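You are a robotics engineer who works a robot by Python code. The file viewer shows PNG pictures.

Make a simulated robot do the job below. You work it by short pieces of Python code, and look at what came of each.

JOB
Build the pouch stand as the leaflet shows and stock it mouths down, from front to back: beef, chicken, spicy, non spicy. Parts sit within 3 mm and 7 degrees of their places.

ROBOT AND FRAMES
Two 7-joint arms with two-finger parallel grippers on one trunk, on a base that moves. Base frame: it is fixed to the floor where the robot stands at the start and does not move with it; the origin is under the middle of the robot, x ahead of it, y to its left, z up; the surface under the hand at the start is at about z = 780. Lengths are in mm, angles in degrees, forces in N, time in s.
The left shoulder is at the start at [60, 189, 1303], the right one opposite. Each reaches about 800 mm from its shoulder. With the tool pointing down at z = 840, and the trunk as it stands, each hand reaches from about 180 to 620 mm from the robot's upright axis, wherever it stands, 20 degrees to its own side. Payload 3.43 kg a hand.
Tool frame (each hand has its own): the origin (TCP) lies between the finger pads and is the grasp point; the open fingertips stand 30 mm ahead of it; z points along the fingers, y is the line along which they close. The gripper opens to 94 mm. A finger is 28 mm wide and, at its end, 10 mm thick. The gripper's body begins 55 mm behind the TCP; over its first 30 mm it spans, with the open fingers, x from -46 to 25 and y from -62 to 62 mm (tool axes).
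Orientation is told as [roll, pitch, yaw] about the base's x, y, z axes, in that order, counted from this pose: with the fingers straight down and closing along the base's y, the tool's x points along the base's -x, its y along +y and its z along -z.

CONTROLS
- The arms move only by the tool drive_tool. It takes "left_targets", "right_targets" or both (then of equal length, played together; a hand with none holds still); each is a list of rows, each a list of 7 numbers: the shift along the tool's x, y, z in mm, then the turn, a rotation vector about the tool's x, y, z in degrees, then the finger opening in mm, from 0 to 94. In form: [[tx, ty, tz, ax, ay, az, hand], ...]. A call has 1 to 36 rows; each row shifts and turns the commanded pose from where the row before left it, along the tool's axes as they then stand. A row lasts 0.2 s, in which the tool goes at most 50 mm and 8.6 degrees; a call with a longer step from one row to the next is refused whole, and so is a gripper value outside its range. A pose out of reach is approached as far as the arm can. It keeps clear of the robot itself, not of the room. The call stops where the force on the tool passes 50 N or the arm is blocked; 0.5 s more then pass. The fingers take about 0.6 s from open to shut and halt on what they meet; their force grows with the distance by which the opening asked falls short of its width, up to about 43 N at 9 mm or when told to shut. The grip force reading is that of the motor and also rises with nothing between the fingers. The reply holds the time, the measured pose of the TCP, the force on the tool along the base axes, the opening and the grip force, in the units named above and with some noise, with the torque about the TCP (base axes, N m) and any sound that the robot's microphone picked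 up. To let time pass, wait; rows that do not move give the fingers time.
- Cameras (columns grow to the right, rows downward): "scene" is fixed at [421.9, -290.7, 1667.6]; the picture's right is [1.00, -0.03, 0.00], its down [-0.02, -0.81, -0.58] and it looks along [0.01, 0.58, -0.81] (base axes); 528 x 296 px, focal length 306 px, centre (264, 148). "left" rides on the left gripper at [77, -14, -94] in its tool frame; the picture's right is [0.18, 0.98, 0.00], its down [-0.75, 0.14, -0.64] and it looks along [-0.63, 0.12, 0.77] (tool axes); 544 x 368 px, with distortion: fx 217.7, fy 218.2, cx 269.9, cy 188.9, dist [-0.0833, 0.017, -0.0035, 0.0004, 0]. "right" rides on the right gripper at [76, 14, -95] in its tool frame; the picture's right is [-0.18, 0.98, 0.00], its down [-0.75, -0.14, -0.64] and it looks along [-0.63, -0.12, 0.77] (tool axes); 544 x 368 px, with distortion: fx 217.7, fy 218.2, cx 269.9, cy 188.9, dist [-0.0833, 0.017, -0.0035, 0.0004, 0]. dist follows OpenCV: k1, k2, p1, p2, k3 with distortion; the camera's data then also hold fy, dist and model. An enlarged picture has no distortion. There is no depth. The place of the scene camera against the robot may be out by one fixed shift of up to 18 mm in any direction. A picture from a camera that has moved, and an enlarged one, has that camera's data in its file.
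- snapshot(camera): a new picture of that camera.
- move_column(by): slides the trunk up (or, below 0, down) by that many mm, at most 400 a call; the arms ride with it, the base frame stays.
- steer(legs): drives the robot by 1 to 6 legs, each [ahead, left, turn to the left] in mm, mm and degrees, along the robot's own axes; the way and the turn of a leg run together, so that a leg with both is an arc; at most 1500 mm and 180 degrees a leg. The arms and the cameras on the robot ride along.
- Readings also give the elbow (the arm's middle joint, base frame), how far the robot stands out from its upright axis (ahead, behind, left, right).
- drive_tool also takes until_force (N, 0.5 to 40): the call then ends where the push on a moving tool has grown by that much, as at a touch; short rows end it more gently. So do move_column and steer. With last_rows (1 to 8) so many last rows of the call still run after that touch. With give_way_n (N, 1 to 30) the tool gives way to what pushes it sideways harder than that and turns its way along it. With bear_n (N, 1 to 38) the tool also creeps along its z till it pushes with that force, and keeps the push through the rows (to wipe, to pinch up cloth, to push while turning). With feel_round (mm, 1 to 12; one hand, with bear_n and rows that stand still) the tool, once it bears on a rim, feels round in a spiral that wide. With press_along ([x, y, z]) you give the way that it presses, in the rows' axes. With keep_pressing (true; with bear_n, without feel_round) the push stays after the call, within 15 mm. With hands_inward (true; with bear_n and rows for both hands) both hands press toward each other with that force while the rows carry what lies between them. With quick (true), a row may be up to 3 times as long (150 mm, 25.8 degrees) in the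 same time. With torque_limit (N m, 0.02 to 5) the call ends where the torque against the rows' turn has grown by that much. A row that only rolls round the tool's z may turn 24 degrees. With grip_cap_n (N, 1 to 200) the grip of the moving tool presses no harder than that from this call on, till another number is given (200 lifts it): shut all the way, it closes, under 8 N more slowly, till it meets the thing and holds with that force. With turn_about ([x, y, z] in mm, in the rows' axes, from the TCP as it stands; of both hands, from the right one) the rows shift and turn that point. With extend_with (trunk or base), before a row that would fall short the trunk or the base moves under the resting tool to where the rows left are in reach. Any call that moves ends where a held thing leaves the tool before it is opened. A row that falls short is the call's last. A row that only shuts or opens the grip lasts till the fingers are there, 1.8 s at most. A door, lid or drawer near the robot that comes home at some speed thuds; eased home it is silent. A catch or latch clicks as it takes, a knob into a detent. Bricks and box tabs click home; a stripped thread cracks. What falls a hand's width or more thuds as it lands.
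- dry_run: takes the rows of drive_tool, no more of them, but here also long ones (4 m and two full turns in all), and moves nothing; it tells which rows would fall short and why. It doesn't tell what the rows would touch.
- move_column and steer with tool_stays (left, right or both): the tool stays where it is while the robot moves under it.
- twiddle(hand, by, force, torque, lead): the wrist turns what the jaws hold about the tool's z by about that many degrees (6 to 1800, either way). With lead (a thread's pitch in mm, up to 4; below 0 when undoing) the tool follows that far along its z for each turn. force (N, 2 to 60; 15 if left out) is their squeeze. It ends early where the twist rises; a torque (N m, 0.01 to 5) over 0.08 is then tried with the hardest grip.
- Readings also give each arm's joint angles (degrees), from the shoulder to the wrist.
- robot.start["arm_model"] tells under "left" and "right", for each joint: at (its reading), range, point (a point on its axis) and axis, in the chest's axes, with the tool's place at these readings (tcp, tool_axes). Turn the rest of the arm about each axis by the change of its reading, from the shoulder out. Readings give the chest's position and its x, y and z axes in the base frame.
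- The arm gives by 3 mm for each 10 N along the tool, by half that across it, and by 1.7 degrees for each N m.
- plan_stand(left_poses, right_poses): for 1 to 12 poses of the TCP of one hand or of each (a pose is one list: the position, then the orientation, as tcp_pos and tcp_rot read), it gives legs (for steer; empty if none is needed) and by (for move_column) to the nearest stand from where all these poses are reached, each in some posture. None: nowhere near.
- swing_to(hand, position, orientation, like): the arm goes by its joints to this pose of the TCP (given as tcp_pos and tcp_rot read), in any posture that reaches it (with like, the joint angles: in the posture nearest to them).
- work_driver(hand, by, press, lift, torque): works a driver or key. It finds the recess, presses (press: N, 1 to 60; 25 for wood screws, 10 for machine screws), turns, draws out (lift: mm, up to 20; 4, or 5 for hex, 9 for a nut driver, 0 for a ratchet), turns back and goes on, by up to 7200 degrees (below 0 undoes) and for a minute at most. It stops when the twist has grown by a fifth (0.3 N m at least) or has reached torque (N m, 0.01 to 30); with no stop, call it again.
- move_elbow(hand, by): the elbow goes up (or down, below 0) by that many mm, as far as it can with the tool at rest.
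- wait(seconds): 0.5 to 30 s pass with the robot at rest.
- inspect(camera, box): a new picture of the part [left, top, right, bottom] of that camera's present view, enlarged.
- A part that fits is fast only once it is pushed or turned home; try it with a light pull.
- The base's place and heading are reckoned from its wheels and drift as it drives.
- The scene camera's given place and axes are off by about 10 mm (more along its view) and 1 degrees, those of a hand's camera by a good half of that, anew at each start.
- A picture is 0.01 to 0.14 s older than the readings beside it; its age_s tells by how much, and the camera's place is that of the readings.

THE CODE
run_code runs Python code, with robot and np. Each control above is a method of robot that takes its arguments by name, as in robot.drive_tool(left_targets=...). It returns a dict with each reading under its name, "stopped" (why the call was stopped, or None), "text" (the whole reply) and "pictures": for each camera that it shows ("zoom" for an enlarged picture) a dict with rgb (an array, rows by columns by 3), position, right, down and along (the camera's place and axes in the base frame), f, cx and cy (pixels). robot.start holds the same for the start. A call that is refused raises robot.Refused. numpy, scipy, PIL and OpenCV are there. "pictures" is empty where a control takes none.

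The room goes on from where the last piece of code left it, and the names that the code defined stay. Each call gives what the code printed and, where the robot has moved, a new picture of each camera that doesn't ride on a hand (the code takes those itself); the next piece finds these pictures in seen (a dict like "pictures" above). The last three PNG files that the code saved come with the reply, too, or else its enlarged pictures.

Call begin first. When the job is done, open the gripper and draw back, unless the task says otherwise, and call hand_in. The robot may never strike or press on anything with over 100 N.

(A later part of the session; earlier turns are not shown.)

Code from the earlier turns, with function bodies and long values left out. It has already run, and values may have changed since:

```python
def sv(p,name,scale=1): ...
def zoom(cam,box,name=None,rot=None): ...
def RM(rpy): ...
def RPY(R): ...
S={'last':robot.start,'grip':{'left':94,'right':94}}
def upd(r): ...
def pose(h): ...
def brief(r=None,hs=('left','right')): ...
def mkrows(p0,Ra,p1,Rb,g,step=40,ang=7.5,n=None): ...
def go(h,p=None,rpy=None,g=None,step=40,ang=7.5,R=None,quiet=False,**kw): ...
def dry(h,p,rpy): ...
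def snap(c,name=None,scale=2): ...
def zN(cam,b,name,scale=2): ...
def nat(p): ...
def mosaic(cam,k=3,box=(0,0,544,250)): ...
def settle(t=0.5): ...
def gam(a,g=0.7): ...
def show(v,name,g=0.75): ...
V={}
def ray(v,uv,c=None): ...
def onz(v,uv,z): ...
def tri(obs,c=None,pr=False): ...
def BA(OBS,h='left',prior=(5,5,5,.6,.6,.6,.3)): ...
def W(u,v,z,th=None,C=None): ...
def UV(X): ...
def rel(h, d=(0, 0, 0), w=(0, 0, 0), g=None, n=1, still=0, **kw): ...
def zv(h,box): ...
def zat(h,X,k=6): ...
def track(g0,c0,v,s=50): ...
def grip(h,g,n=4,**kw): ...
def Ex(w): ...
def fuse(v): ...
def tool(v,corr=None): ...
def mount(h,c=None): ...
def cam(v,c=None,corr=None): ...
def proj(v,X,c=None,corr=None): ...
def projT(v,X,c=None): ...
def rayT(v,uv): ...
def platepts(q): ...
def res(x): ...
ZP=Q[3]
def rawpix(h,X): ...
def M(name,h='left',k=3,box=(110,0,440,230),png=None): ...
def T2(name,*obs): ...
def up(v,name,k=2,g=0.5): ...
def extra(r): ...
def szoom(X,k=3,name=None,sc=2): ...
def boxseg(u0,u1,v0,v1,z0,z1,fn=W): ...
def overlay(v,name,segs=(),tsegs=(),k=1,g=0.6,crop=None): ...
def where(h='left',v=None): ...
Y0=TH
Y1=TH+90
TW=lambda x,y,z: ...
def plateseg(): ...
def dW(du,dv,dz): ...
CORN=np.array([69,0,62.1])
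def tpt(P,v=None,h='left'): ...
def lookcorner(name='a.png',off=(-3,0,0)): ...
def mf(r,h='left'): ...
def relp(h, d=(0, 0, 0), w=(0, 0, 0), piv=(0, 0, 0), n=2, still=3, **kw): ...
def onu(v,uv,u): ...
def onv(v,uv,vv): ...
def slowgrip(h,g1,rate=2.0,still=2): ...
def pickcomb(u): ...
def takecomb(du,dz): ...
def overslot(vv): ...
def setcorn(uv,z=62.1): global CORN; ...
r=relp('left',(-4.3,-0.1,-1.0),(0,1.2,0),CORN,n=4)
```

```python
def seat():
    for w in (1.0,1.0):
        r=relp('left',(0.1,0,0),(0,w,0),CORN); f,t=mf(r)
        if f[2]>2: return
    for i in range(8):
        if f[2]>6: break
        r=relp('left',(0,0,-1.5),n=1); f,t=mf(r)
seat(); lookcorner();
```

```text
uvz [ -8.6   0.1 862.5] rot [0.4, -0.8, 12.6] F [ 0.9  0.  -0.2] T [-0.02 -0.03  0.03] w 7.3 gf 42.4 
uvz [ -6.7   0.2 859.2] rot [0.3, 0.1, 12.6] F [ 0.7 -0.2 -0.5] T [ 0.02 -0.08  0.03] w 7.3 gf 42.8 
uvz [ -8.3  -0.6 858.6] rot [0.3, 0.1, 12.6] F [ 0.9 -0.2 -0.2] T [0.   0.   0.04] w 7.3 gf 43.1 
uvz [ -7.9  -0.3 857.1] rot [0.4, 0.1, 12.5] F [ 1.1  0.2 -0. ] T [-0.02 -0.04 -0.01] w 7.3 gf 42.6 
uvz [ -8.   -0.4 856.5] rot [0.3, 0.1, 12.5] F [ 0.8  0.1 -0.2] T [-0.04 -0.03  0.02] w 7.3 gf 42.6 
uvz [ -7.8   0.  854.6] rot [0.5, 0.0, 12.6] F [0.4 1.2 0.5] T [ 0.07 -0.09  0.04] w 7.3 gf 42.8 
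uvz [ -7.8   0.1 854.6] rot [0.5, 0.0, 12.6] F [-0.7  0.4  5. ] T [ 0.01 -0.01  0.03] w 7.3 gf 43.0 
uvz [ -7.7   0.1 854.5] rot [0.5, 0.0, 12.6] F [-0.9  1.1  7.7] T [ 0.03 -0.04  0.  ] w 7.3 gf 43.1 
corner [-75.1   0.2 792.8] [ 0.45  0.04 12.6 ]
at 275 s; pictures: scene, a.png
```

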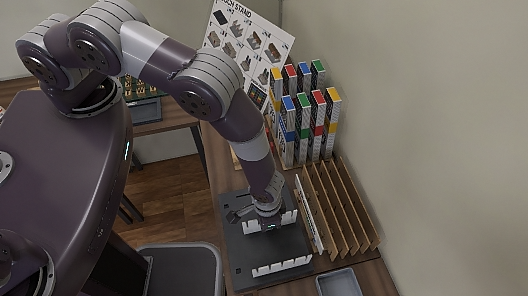

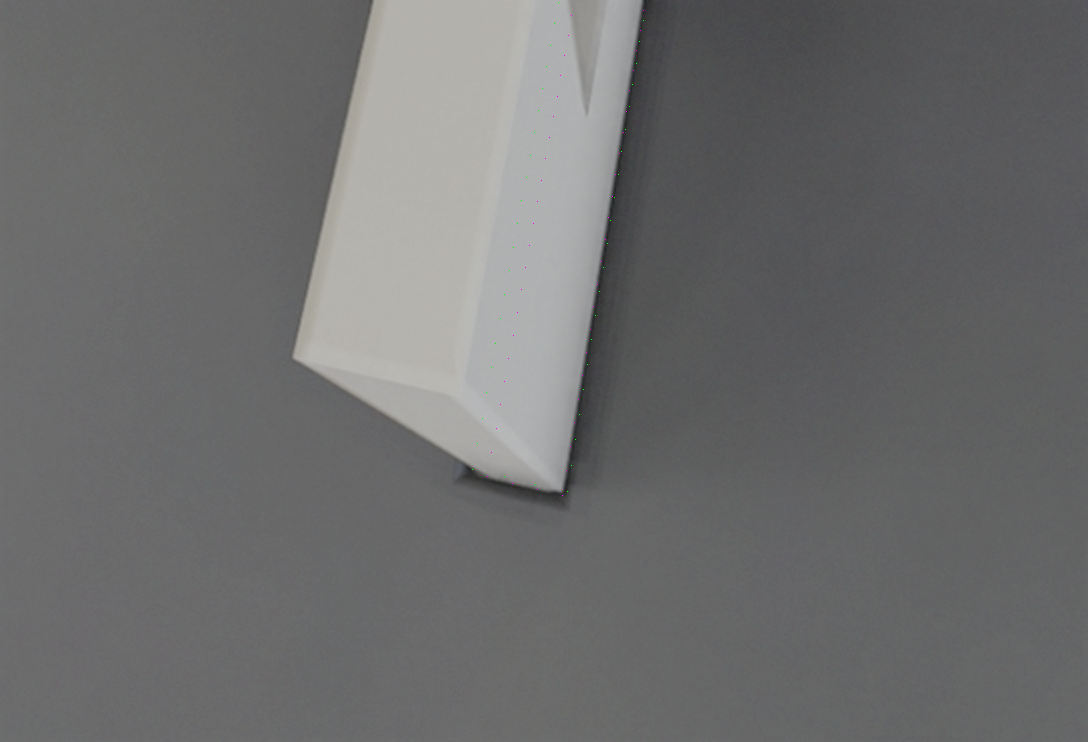

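```python
def releasecomb():
    r=relp('left',(0,0,2.5),n=2); mf(r)
    r=grip('left',11,4); mf(r)
    r=relp('left',(0,-2.5,1),n=2); mf(r)
    r=slowgrip('left',22,4); mf(r)
    r=relp('left',(0,-1.5,80),n=8,still=0,until_force=4); mf(r); assert not r['stopped']
releasecomb()
go('left',W(-50,-50,1000),[0,0,Y0],g=94,quiet=True)
v=M('k4',box=(110,0,440,230))
overlay(v,'b.png',plateseg()+boxseg(-74.5,74.5,-119,-115,ZP,882.5)+boxseg(-74.5,74.5,-2,2,ZP,882.5),k=1)
pickcomb(21.4)
```

```text
uvz [ -7.7   0.2 854.6] rot [0.4, 0.0, 12.7] F [-0.9  0.   3.2] T [-0.02 -0.09  0.04] w 7.3 gf 42.6 
uvz [ -7.8  -0.9 854.5] rot [0.4, 0.1, 12.6] F [-0.2  0.3  0.5] T [-0.01 -0.01 -0.02] w 11.2 gf 0.0 
uvz [ -7.8  -1.4 854. ] rot [0.4, 0.1, 12.6] F [ 0.3  0.2 -0.2] T [ 0.05  0.02 -0.01] w 11.2 gf 0.0 
uvz [ -7.8  -2.1 854.2] rot [0.5, 0.0, 12.5] F [-0.   0.2  0.2] T [-0.02  0.02 -0.02] w 22.3 gf 0.0 
uvz [ -7.5  -3.1 934.2] rot [0.5, -0.1, 12.5] F [ 0.8 -0.3 -0.5] T [-0.02 -0.03  0.  ] w 22.3 gf 0.1 
(array([ 20.9, 283.3, 914.6]), array([ -0.27,  -0.15, 103.08]))
at 292 s; pictures: scene, b.png, a.png
```

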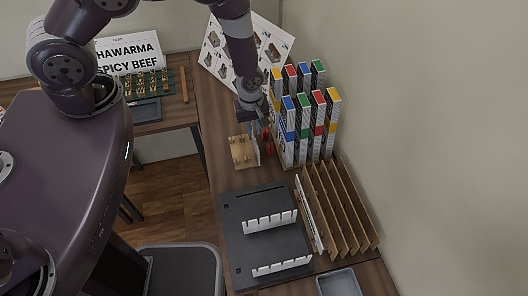

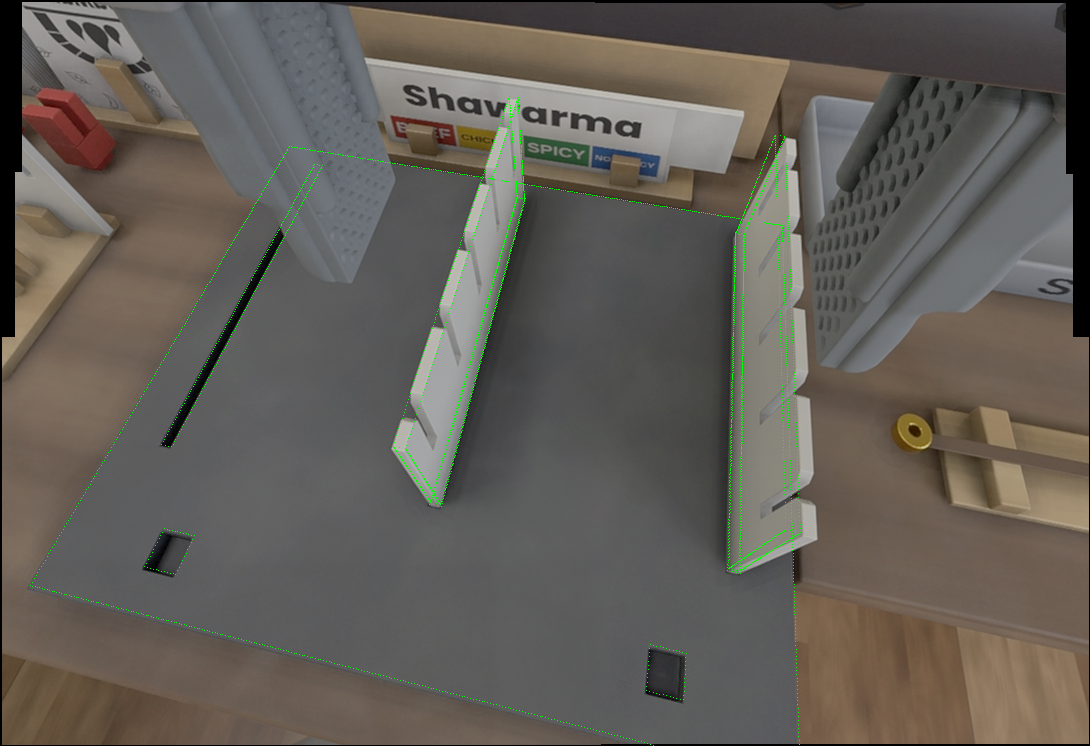

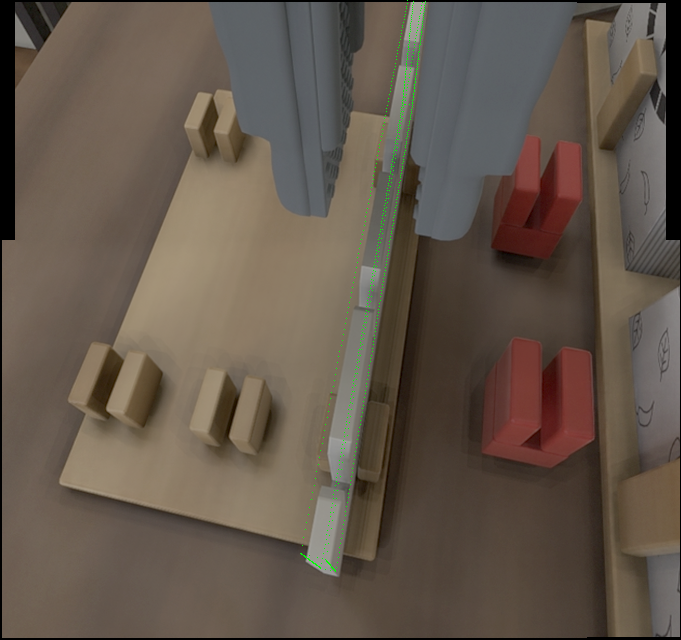

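```python
CORN=np.array([68,0,62.1])
takecomb(1.6,-62.8); overslot(117)
```

```text
uvz [ 23.  283.8 852.8] rot [-0.3, -0.1, 103.0] F [-0.6  0.1 -0.8] T [ 0.02 -0.02 -0.01] w 16.5 gf 0.1 
uvz [ 22.5 283.7 853. ] rot [-0.1, -0.3, 103.0] F [-1.1 -0.1 -0. ] T [-0.03  0.06 -0.08] w 7.4 gf 42.9 
uvz [ 24.1 282.7 875.7] rot [-0.2, -0.2, 103.0] F [ 0.4  0.1 -0.7] T [ 0.01 -0.05  0.01] w 7.4 gf 43.1 
[-71.85687535 118.26821451 819.12465317] 12.83366108652576
uvz [ -5.3 116.  871.4] rot [0.3, -2.9, 12.9] F [-0.2  0.4 -0.6] T [ 0.01  0.01 -0.05] w 7.4 gf 43.0 
corner [-70.8 116.2 805.9] [ 0.27 -2.86 12.81]
at 309 s; pictures: scene, a.png
```

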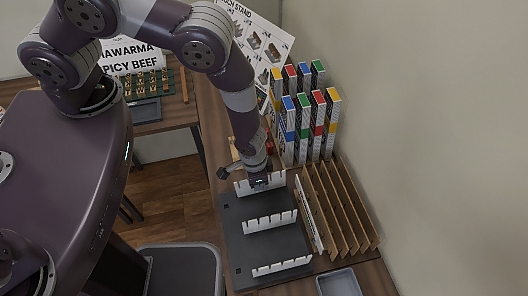

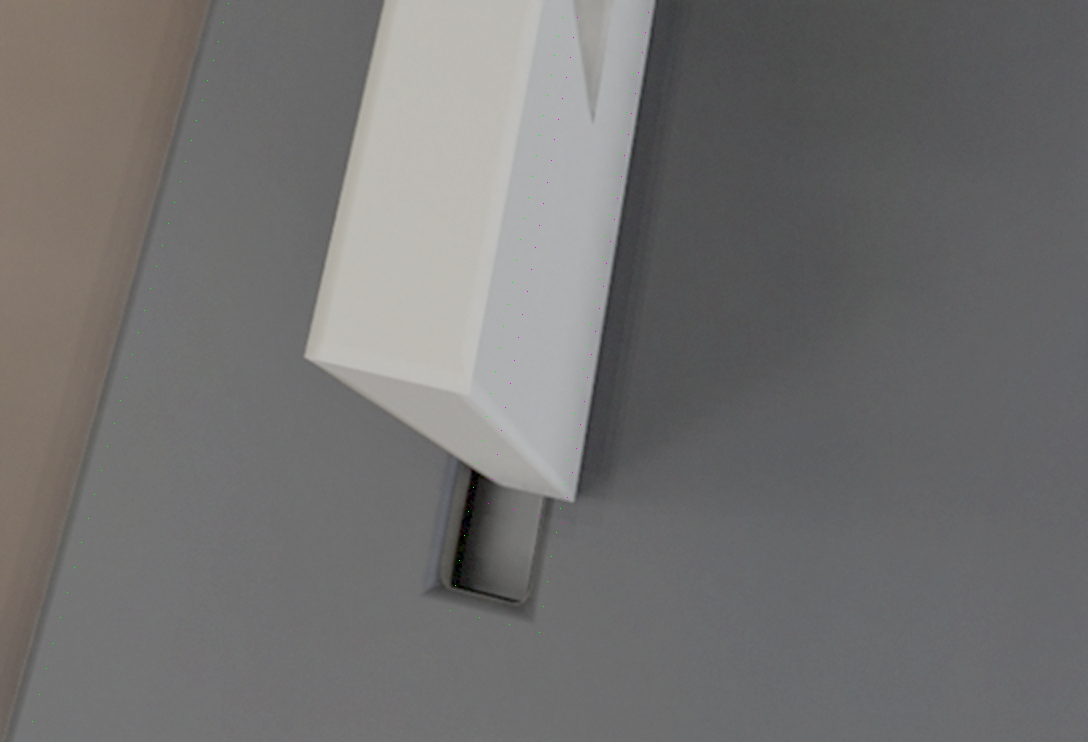

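```python
setcorn((575,501),63.2)
r=relp('left',(-0.5,1.55,0),(0,0,0),CORN); mf(r)
lookcorner();
```

```text
corner in tool [67.05 -2.36 63.2 ]
uvz [ -7.3 117.3 872.4] rot [0.3, -2.9, 12.9] F [-0.1  0.4 -0.4] T [-0.02  0.02  0.  ] w 7.4 gf 43.4 
corner [-70.3 117.1 805.5] [ 0.23 -2.91 12.84]
at 310 s; pictures: scene, a.png
```

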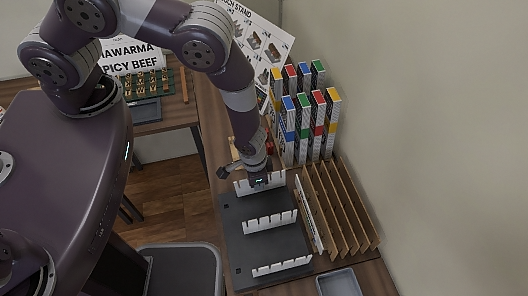

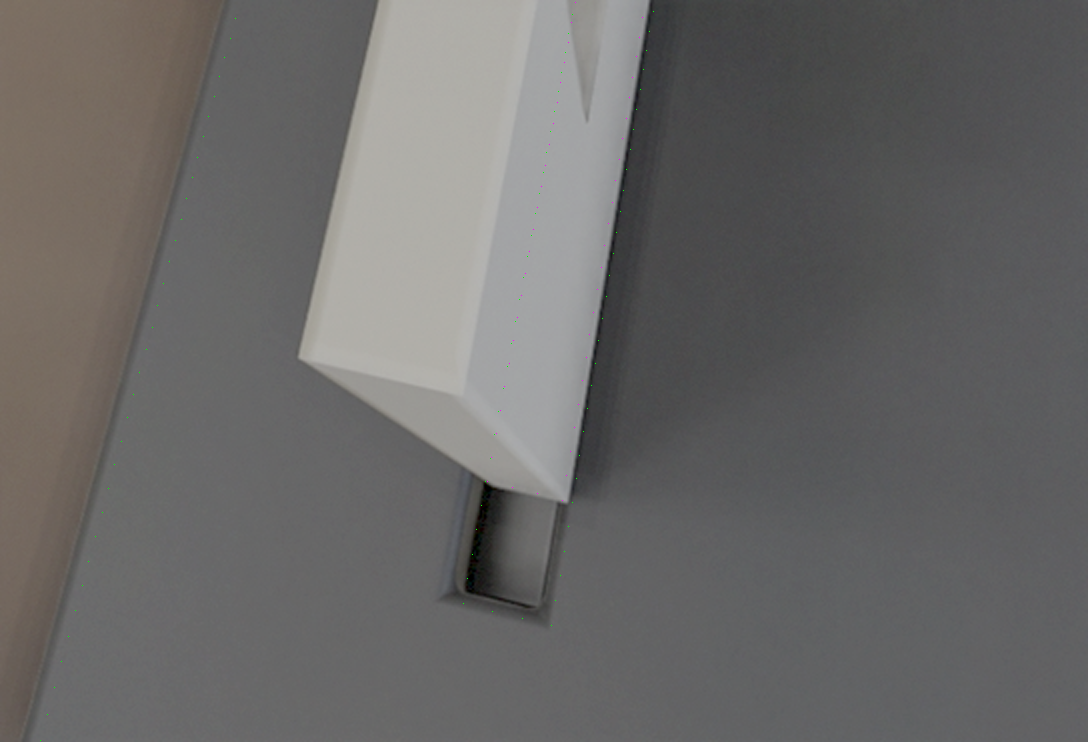

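```python
r=relp('left',(0,0.5,-1.2),(0,0,-0.15),CORN); f,t=mf(r)
for i in range(3):
    r=rel('left',(0,0,-1.6),n=1,still=3); f,t=mf(r)
    if f[2]>1.0: break
lookcorner();
```

```text
uvz [ -6.5 118.6 870.1] rot [0.3, -2.9, 12.9] F [ 0.4 -0.2 -0.3] T [-0.02 -0.01  0.01] w 7.4 gf 43.3 
uvz [ -5.6 117.3 868.2] rot [0.3, -2.9, 12.9] F [ 0.2 -0.2 -0.4] T [ 0.01 -0.02  0.02] w 7.4 gf 43.3 
uvz [ -6.1 118.3 866.8] rot [0.3, -2.9, 12.9] F [ 0.1  0.1 -0.6] T [-0.01 -0.03  0.01] w 7.4 gf 42.7 
uvz [ -5.6 117.6 865.1] rot [0.3, -2.9, 12.9] F [-0.1 -0.1 -0.4] T [ 0.02 -0.01 -0.03] w 7.4 gf 43.0 
corner [-69.5 117.6 798.6] [ 0.25 -2.89 12.84]
at 314 s; pictures: scene, a.png
```

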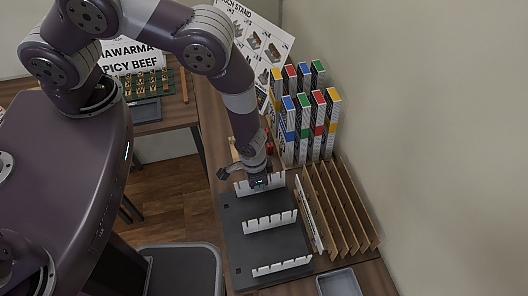

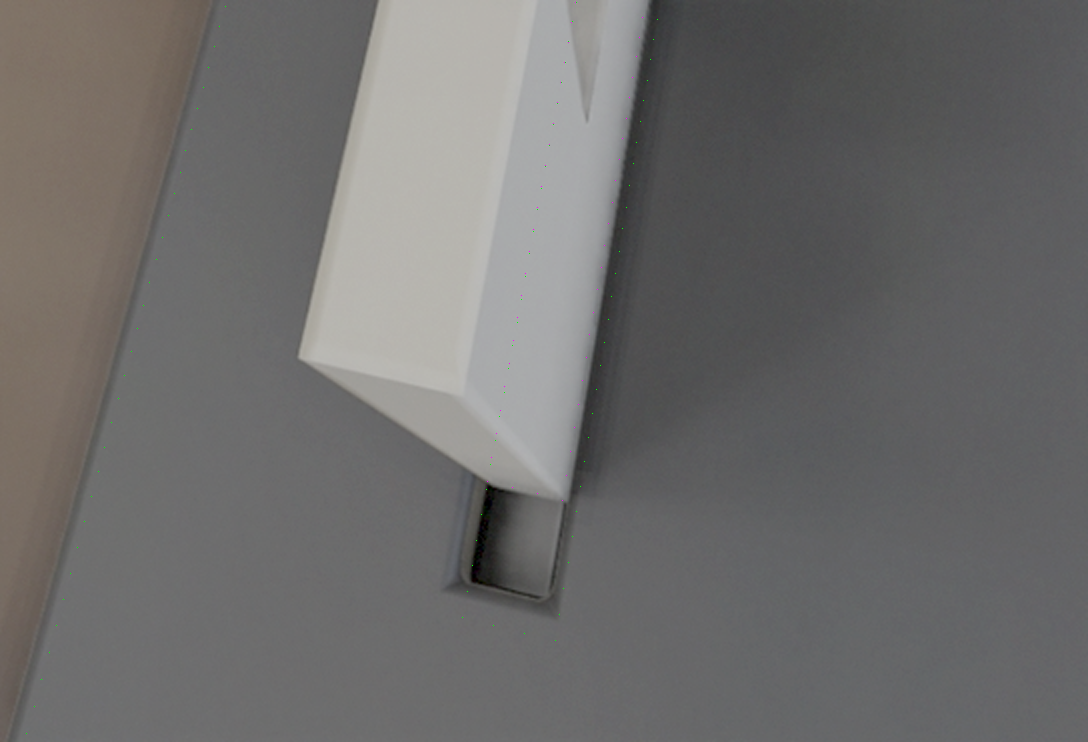

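```python
r=relp('left',(-4.0,0.1,0),(0,1.0,0),CORN,n=4); mf(r)
lookcorner('b.png');
seat(); lookcorner();
```

```text
uvz [ -9.2 117.  864.1] rot [0.3, -1.9, 12.5] F [-0.2 -0.1 -0.3] T [-0.08  0.03  0.  ] w 7.4 gf 42.8 
corner [-74.1 118.3 798.8] [ 0.37 -1.88 12.57]
uvz [ -7.9 118.4 861.9] rot [0.1, -1.1, 12.6] F [ 0.2 -1.2 -0.7] T [-0.11 -0.04  0.01] w 7.4 gf 42.8 
uvz [ -6.6 117.4 861.1] rot [0.0, -0.1, 12.6] F [ 0.4 -1.  -0.2] T [0.01 0.01 0.05] w 7.4 gf 43.1 
uvz [ -7.7 117.5 859.6] rot [-0.1, -0.1, 12.6] F [ 0.3 -1.7 -0.2] T [-0.08 -0.01  0.  ] w 7.4 gf 43.6 
uvz [ -7.3 118.5 860. ] rot [-0.1, -0.1, 12.6] F [ 0.1 -1.7  0.5] T [-0.11  0.08 -0.01] w 7.4 gf 42.9 
uvz [ -8.1 118.4 857.1] rot [-0.1, -0.1, 12.6] F [-0.1 -2.   0.4] T [-0.08 -0.02 -0.01] w 7.4 gf 42.7 
uvz [ -6.3 118.  856.5] rot [-0.1, -0.2, 12.6] F [-1.1 -1.4  3.2] T [-0.09 -0.05 -0.05] w 7.4 gf 42.7 
uvz [ -6.3 118.  856.4] rot [-0.1, -0.2, 12.6] F [ 0.5 -1.1  8.1] T [-0.1   0.   -0.01] w 7.4 gf 43.0 
corner [-73.6 117.9 793.1] [-0.1  -0.18 12.58]
at 323 s; pictures: scene, b.png, a.png
```

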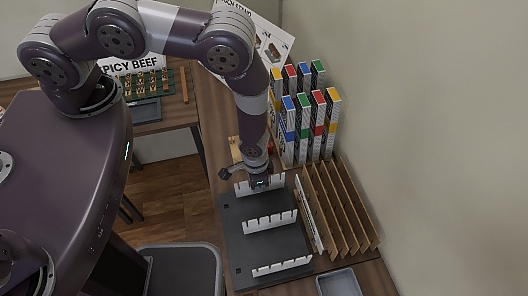

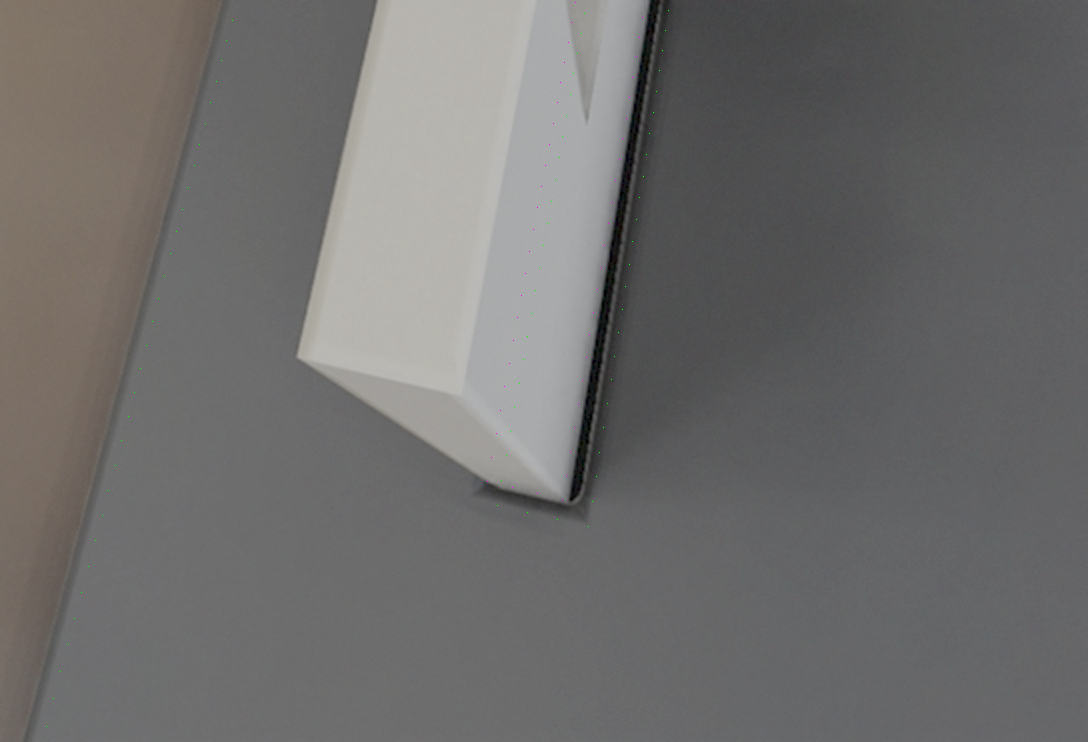

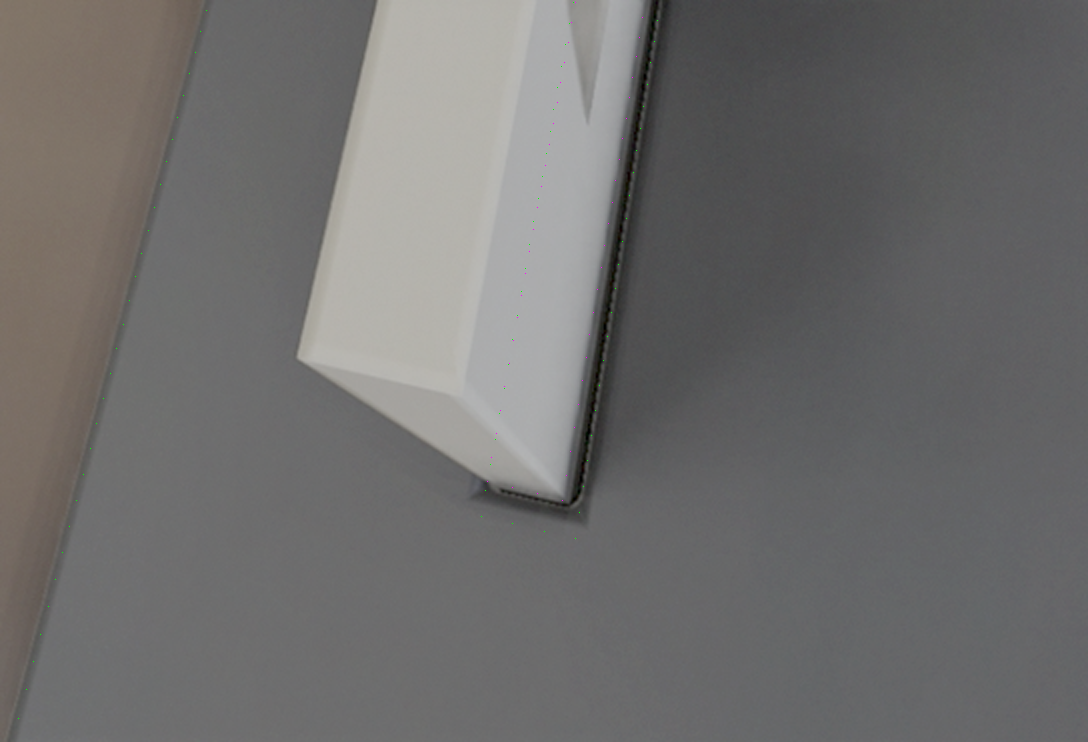

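```python
r=relp('left',(0,-0.8,2.5),n=2); mf(r)
r=grip('left',11,4); mf(r)
r=slowgrip('left',22,4); mf(r)
r=relp('left',(0,0,85),n=8,still=0,until_force=4); mf(r); assert not r['stopped']
def combsegs(z=882.3):
    s=[]
    for vv in (-117,0,117): s+=boxseg(-74.5,74.5,vv-2,vv+2,ZP,z)
    return s
go('left',W(-40,60,1000),[0,0,Y0],g=94,quiet=True)
v=M('k5',box=(110,0,440,230))
overlay(v,'a.png',plateseg()+combsegs(),k=1)
go('left',W(-150,-40,920),[0,-35,Y0],quiet=True)
v=M('k6',box=(60,0,490,230))
overlay(v,'b.png',plateseg()+combsegs(),k=1)
```

```text
uvz [ -6.3 117.9 856.7] rot [0.0, -0.1, 12.6] F [ 0.4 -0.2  1.4] T [-0.06  0.02  0.  ] w 7.4 gf 43.0 
uvz [ -6.1 117.5 856. ] rot [0.0, 0.0, 12.6] F [ 0.3 -0.3 -0.2] T [-0.05 -0.02 -0.02] w 11.3 gf 0.1 
uvz [ -6.3 117.1 856. ] rot [0.1, 0.1, 12.6] F [0.2 0.1 0.2] T [-0.02 -0.07  0.  ] w 21.5 gf 0.1 
uvz [ -5.6 118.5 939.9] rot [0.1, 0.1, 12.6] F [-0.5 -0.1 -0.2] T [ 0.    0.   -0.01] w 21.5 gf 0.0 
["left hand out of reach, approached as far as the arm can: row 5 (row 5: the arm would meet the robot's body; short by 25.0 mm and 5.0 degrees)"]
at 334 s; pictures: scene, a.png, b.png
```

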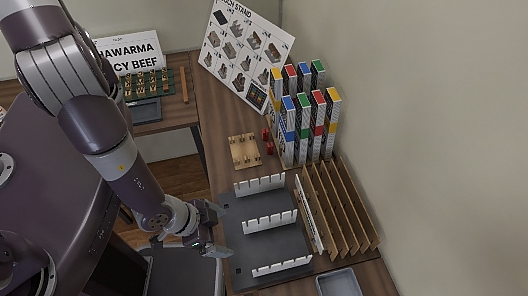

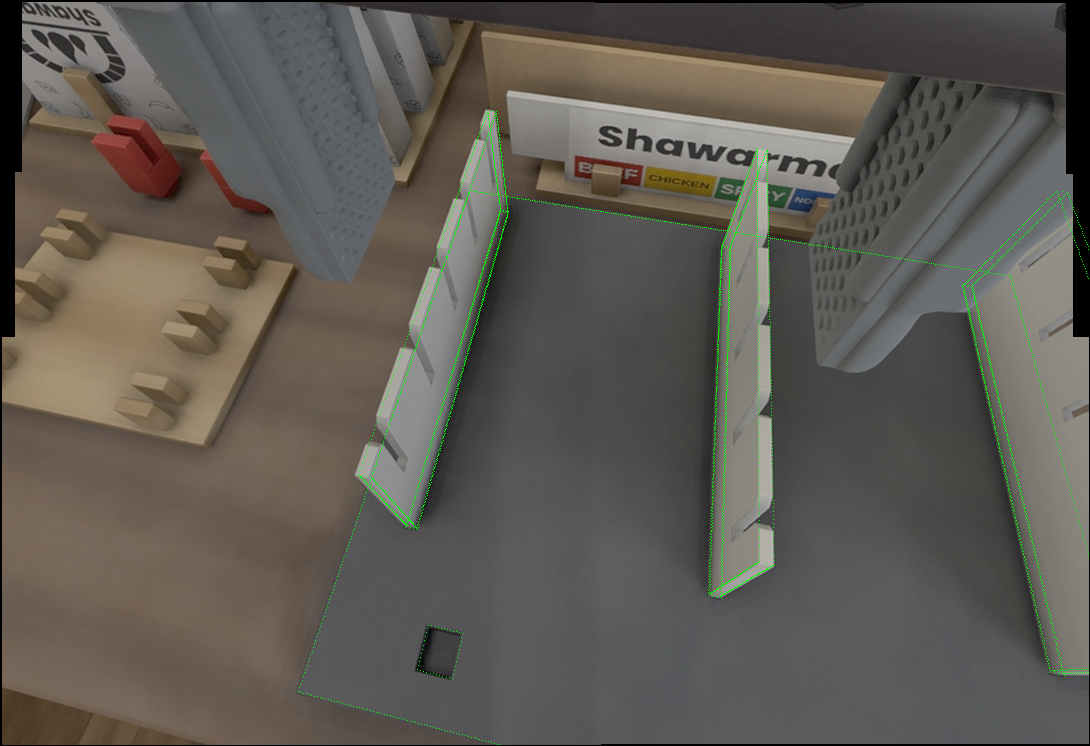

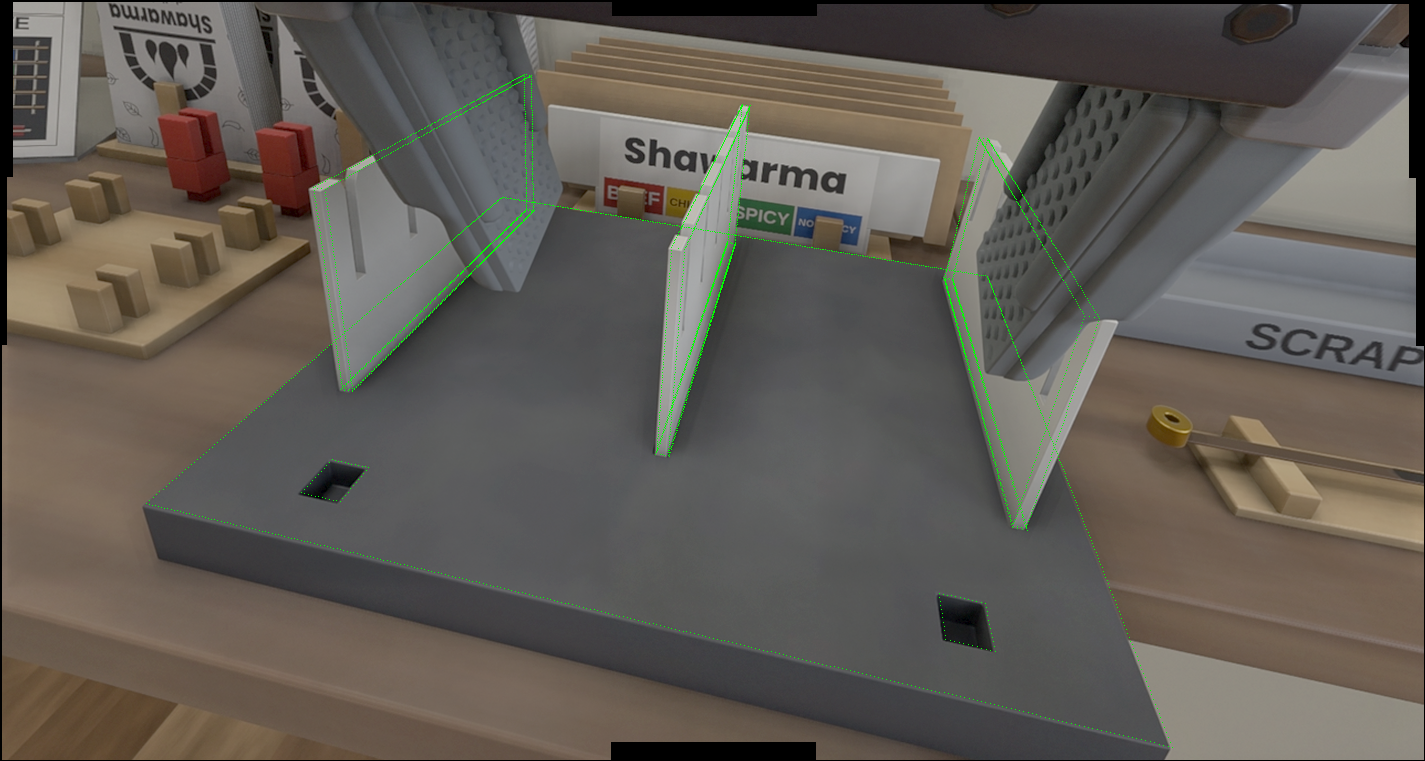

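```python
for uv in [(1102,319),(1117,322),(670,246),(686,249),(310,189),(322,191)]: print(np.round(UV(onu(V['k6'],uv,-74.5)),1))
go('left',W(-90,-40,990),[0,-10,Y0],g=30)
go('left',W(-6,-119,960),[0,0,Y0-0.3])
go('left',W(-6,-119,925),[0,0,Y0-0.3])
r=go('left',W(-6,-117.5,853),[0,0,Y0-0.3],until_force=3)
v=M('t',box=(170,0,380,200)); print(where(v=v))
overlay(v,'a.png',plateseg()+combsegs(),k=1)
```

```text
[ -74.5 -119.6  882.3]
[ -74.5 -123.5  882.1]
[-74.5   2.6 882.6]
[-74.5  -2.3 882.5]
[-74.5 120.4 881.5]
[-74.5 116.2 881.5]
left [353.3 -17.9 989.4] [ -0.1 -10.1  12.6] F [0.0, -0.5, -0.3] T [0.02, 0.04, 0.01] w 29.8 gf 0.1
left [454.6 -75.8 960.8] [ 0.1  0.3 12.8] F [0.3, -0.2, 1.1] T [-0.02, -0.01, -0.01] w 29.8 gf 0.0
left [450.7 -75.3 924.4] [ 0.1 -0.4 12.9] F [-0.4, 0.5, -0.1] T [-0.01, -0.01, -0.03] w 29.8 gf 0.1
left [453.1 -75.1 853.5] [-0.3  0.  12.2] F [-1.8, 0.1, 0.1] T [-0.02, 0.02, 0.02] w 29.8 gf 0.0
(array([  -5.2, -119.1,  853.2]), array([-0.3 , -0.08, 12.28]))
at 341 s; pictures: scene, a.png
```

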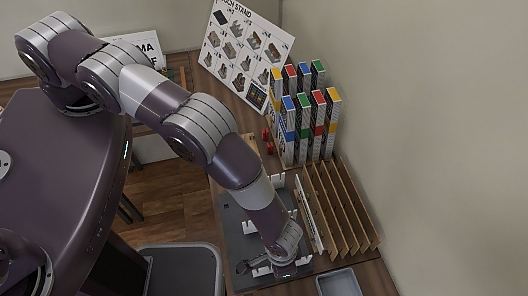

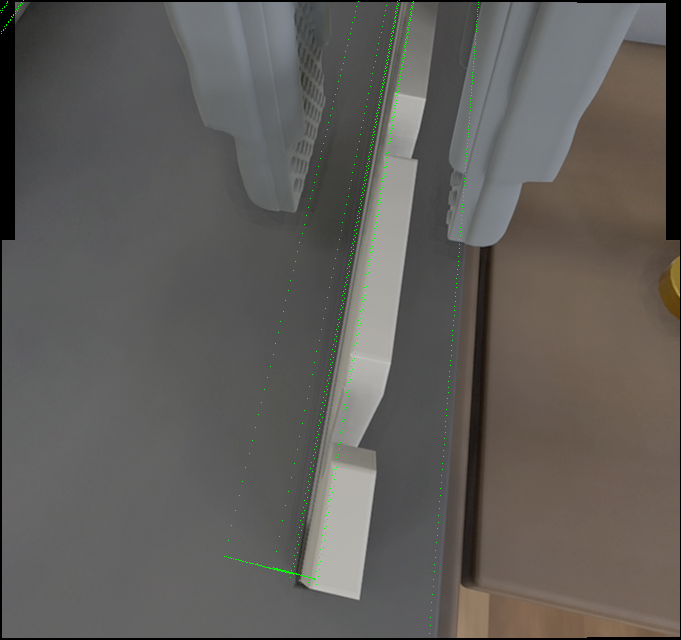

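```python
r=relp('left',(0,1.8,0),(0.2,0,0.3),n=2); mf(r)
r=slowgrip('left',12,4); mf(r)
r=grip('left',0,5); mf(r)
r=relp('left',(0,0,2.5),n=2); mf(r)
CORN=np.array([69.5,0,61.0])
lookcorner();
```

```text
uvz [  -5.3 -116.   854.9] rot [-0.2, 0.1, 12.7] F [-0.1 -0.3 -0.3] T [-0.    0.03  0.  ] w 29.8 gf 0.2 
uvz [  -4.9 -116.3  853.7] rot [-0.1, 0.1, 12.9] F [0.1 0.2 0. ] T [ 0.02 -0.01  0.  ] w 12.1 gf 0.0 
uvz [  -4.8 -116.6  853.6] rot [0.0, 0.1, 12.7] F [ 0.1 -0.9  0.3] T [-0.07 -0.   -0.06] w 7.4 gf 42.7 
uvz [  -5.1 -117.3  855.7] rot [0.0, 0.1, 12.7] F [ 0.  -0.7 -0.3] T [-0.08 -0.05 -0.06] w 7.4 gf 43.0 
corner [ -74.6 -117.5  795.4] [-0.01  0.11 12.7 ]
at 346 s; pictures: scene, a.png
```

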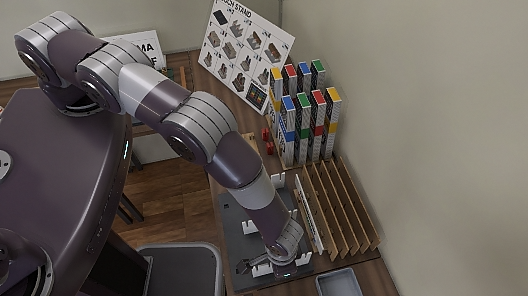

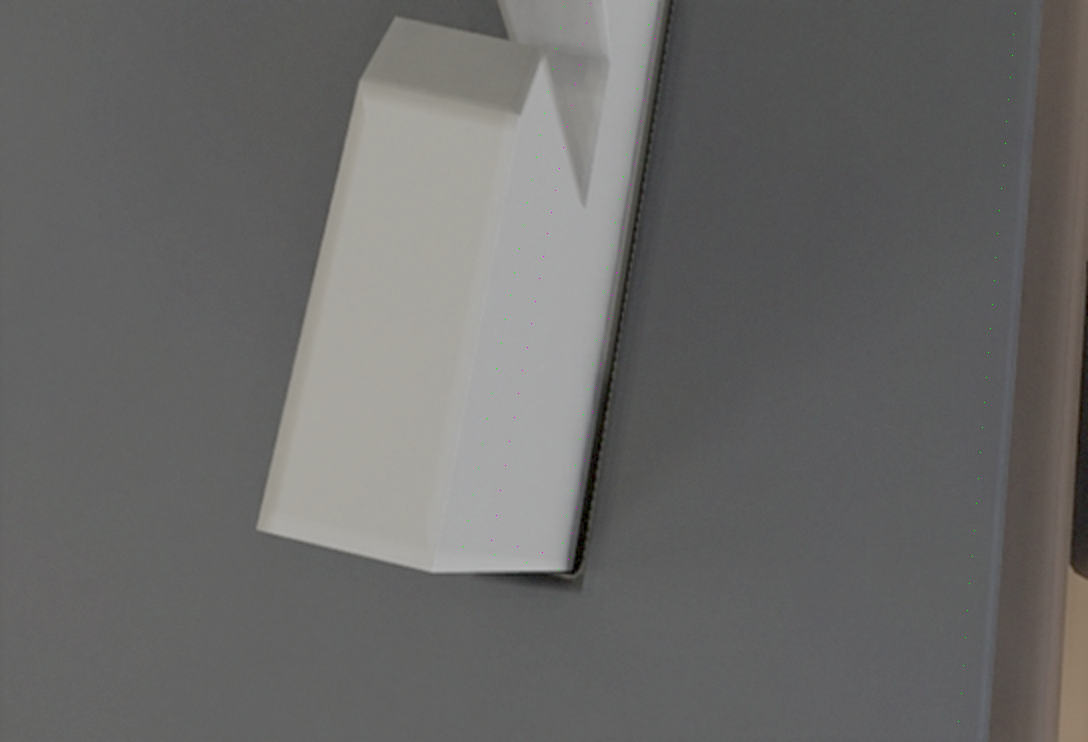

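```python
r=relp('left',(0,-0.4,-1.5),n=1); f,t=mf(r)
for i in range(6):
    if f[2]>6: break
    r=relp('left',(0,0,-1.3),n=1); f,t=mf(r)
r=relp('left',(0,0,2.3),n=2); mf(r)
r=grip('left',11,4); mf(r)
r=slowgrip('left',26,4); mf(r)
for i in range(3):
    settle(2); v=zat('left',tpt([60,0,-27]),3); overlay(v,'abc'[i]+'.png',combsegs(),k=1)
```

```text
uvz [  -4.2 -117.   855.5] rot [0.0, 0.2, 12.7] F [ 0.  -0.7  0.2] T [-0.01 -0.02 -0.06] w 7.4 gf 43.1 
uvz [  -5.2 -118.5  853.4] rot [0.1, 0.0, 12.8] F [0.  0.2 0.7] T [ 0.   -0.04  0.  ] w 7.4 gf 42.8 
uvz [  -5.2 -118.6  853.3] rot [0.1, 0.0, 12.8] F [-0.9  1.   4.6] T [ 0.03  0.   -0.04] w 7.4 gf 42.6 
uvz [  -5.2 -118.6  853.3] rot [0.1, 0.0, 12.8] F [-1.2  1.   6.7] T [ 0.08  0.02 -0.03] w 7.4 gf 42.9 
uvz [  -5.  -118.5  853.3] rot [0.1, 0.0, 12.8] F [-0.1  0.2  2.6] T [ 0.    0.   -0.01] w 7.4 gf 42.9 
uvz [  -5.5 -118.7  852.8] rot [0.1, 0.1, 12.8] F [ 0.2 -0.1  0.8] T [-0.03 -0.   -0.01] w 11.5 gf 0.1 
uvz [  -5.2 -119.   852.9] rot [0.0, 0.0, 12.8] F [-0. -0. -0.] T [-0.03 -0.   -0.03] w 25.7 gf 0.1
at 360 s; pictures: scene, a.png, b.png, c.png
```

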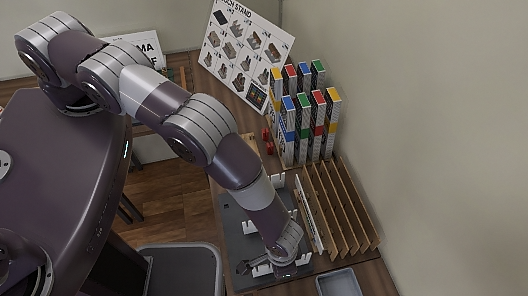

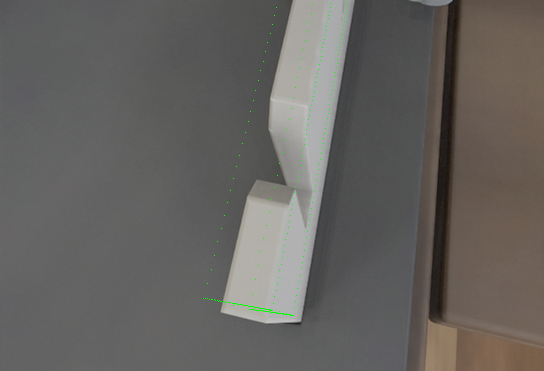

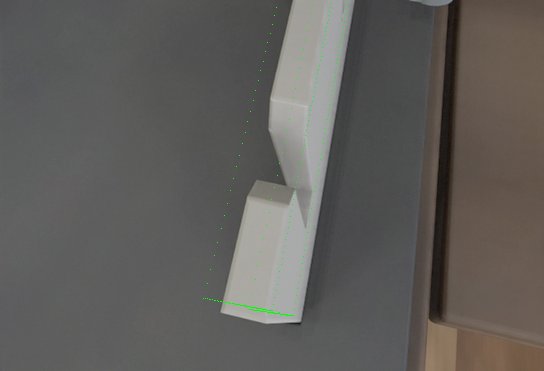

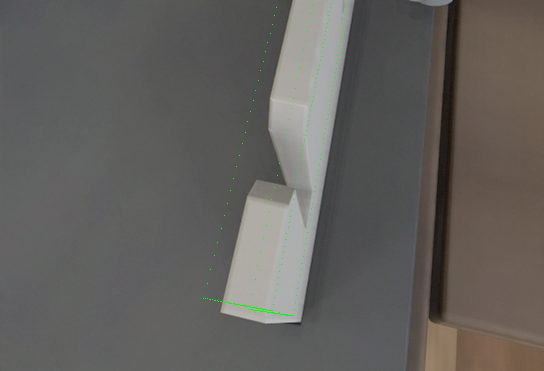

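```python
r=relp('left',(0,0,85),n=8,still=0,until_force=4); mf(r); assert not r['stopped']
go('left',W(-30,-60,1000),[0,0,Y0],g=94,quiet=True)
v=M('k7',box=(110,0,440,230))
overlay(v,'a.png',plateseg()+combsegs(),k=1)
go('left',W(130,-70,980),[0,0,Y0]); M('e0',png='b.png',box=(60,0,490,230))
go('left',W(170,-110,980),[0,0,Y1]); M('e1',png='c.png',box=(60,0,490,230))
print(S['last']['left_elbow'],S['last']['left_joint angles'],S['last']['chest position'])
```

```text
uvz [  -4.6 -116.2  936. ] rot [-0.1, 0.0, 12.8] F [-0.5  0.8 -0.5] T [0.01 0.03 0.  ] w 25.7 gf 0.1 
left [574.9   3.  980. ] [ 0.   0.2 12.8] F [0.0, -0.9, -0.1] T [-0.01, 0.05, 0.01] w 93.7 gf 0.1
left [588.8  -8.1 979.2] [ 0.2 -0.3 44.5] F [-0.1, 0.2, -0.9] T [-0.01, -0.01, 0.01] w 93.7 gf 0.0
['left hand out of reach, approached as far as the arm can: row 5 (row 5: joint 6 at its end (1 is at the shoulder); short by 5.0 mm and 3.0 degrees)']
[360.1, 78.1, 1312.9] [-20.5, 85.8, -7.3, 46.8, -0.3, 54.6, 64.9] [2.6, -0.7, 1302.7]
at 369 s; pictures: scene, a.png, b.png, c.png
```

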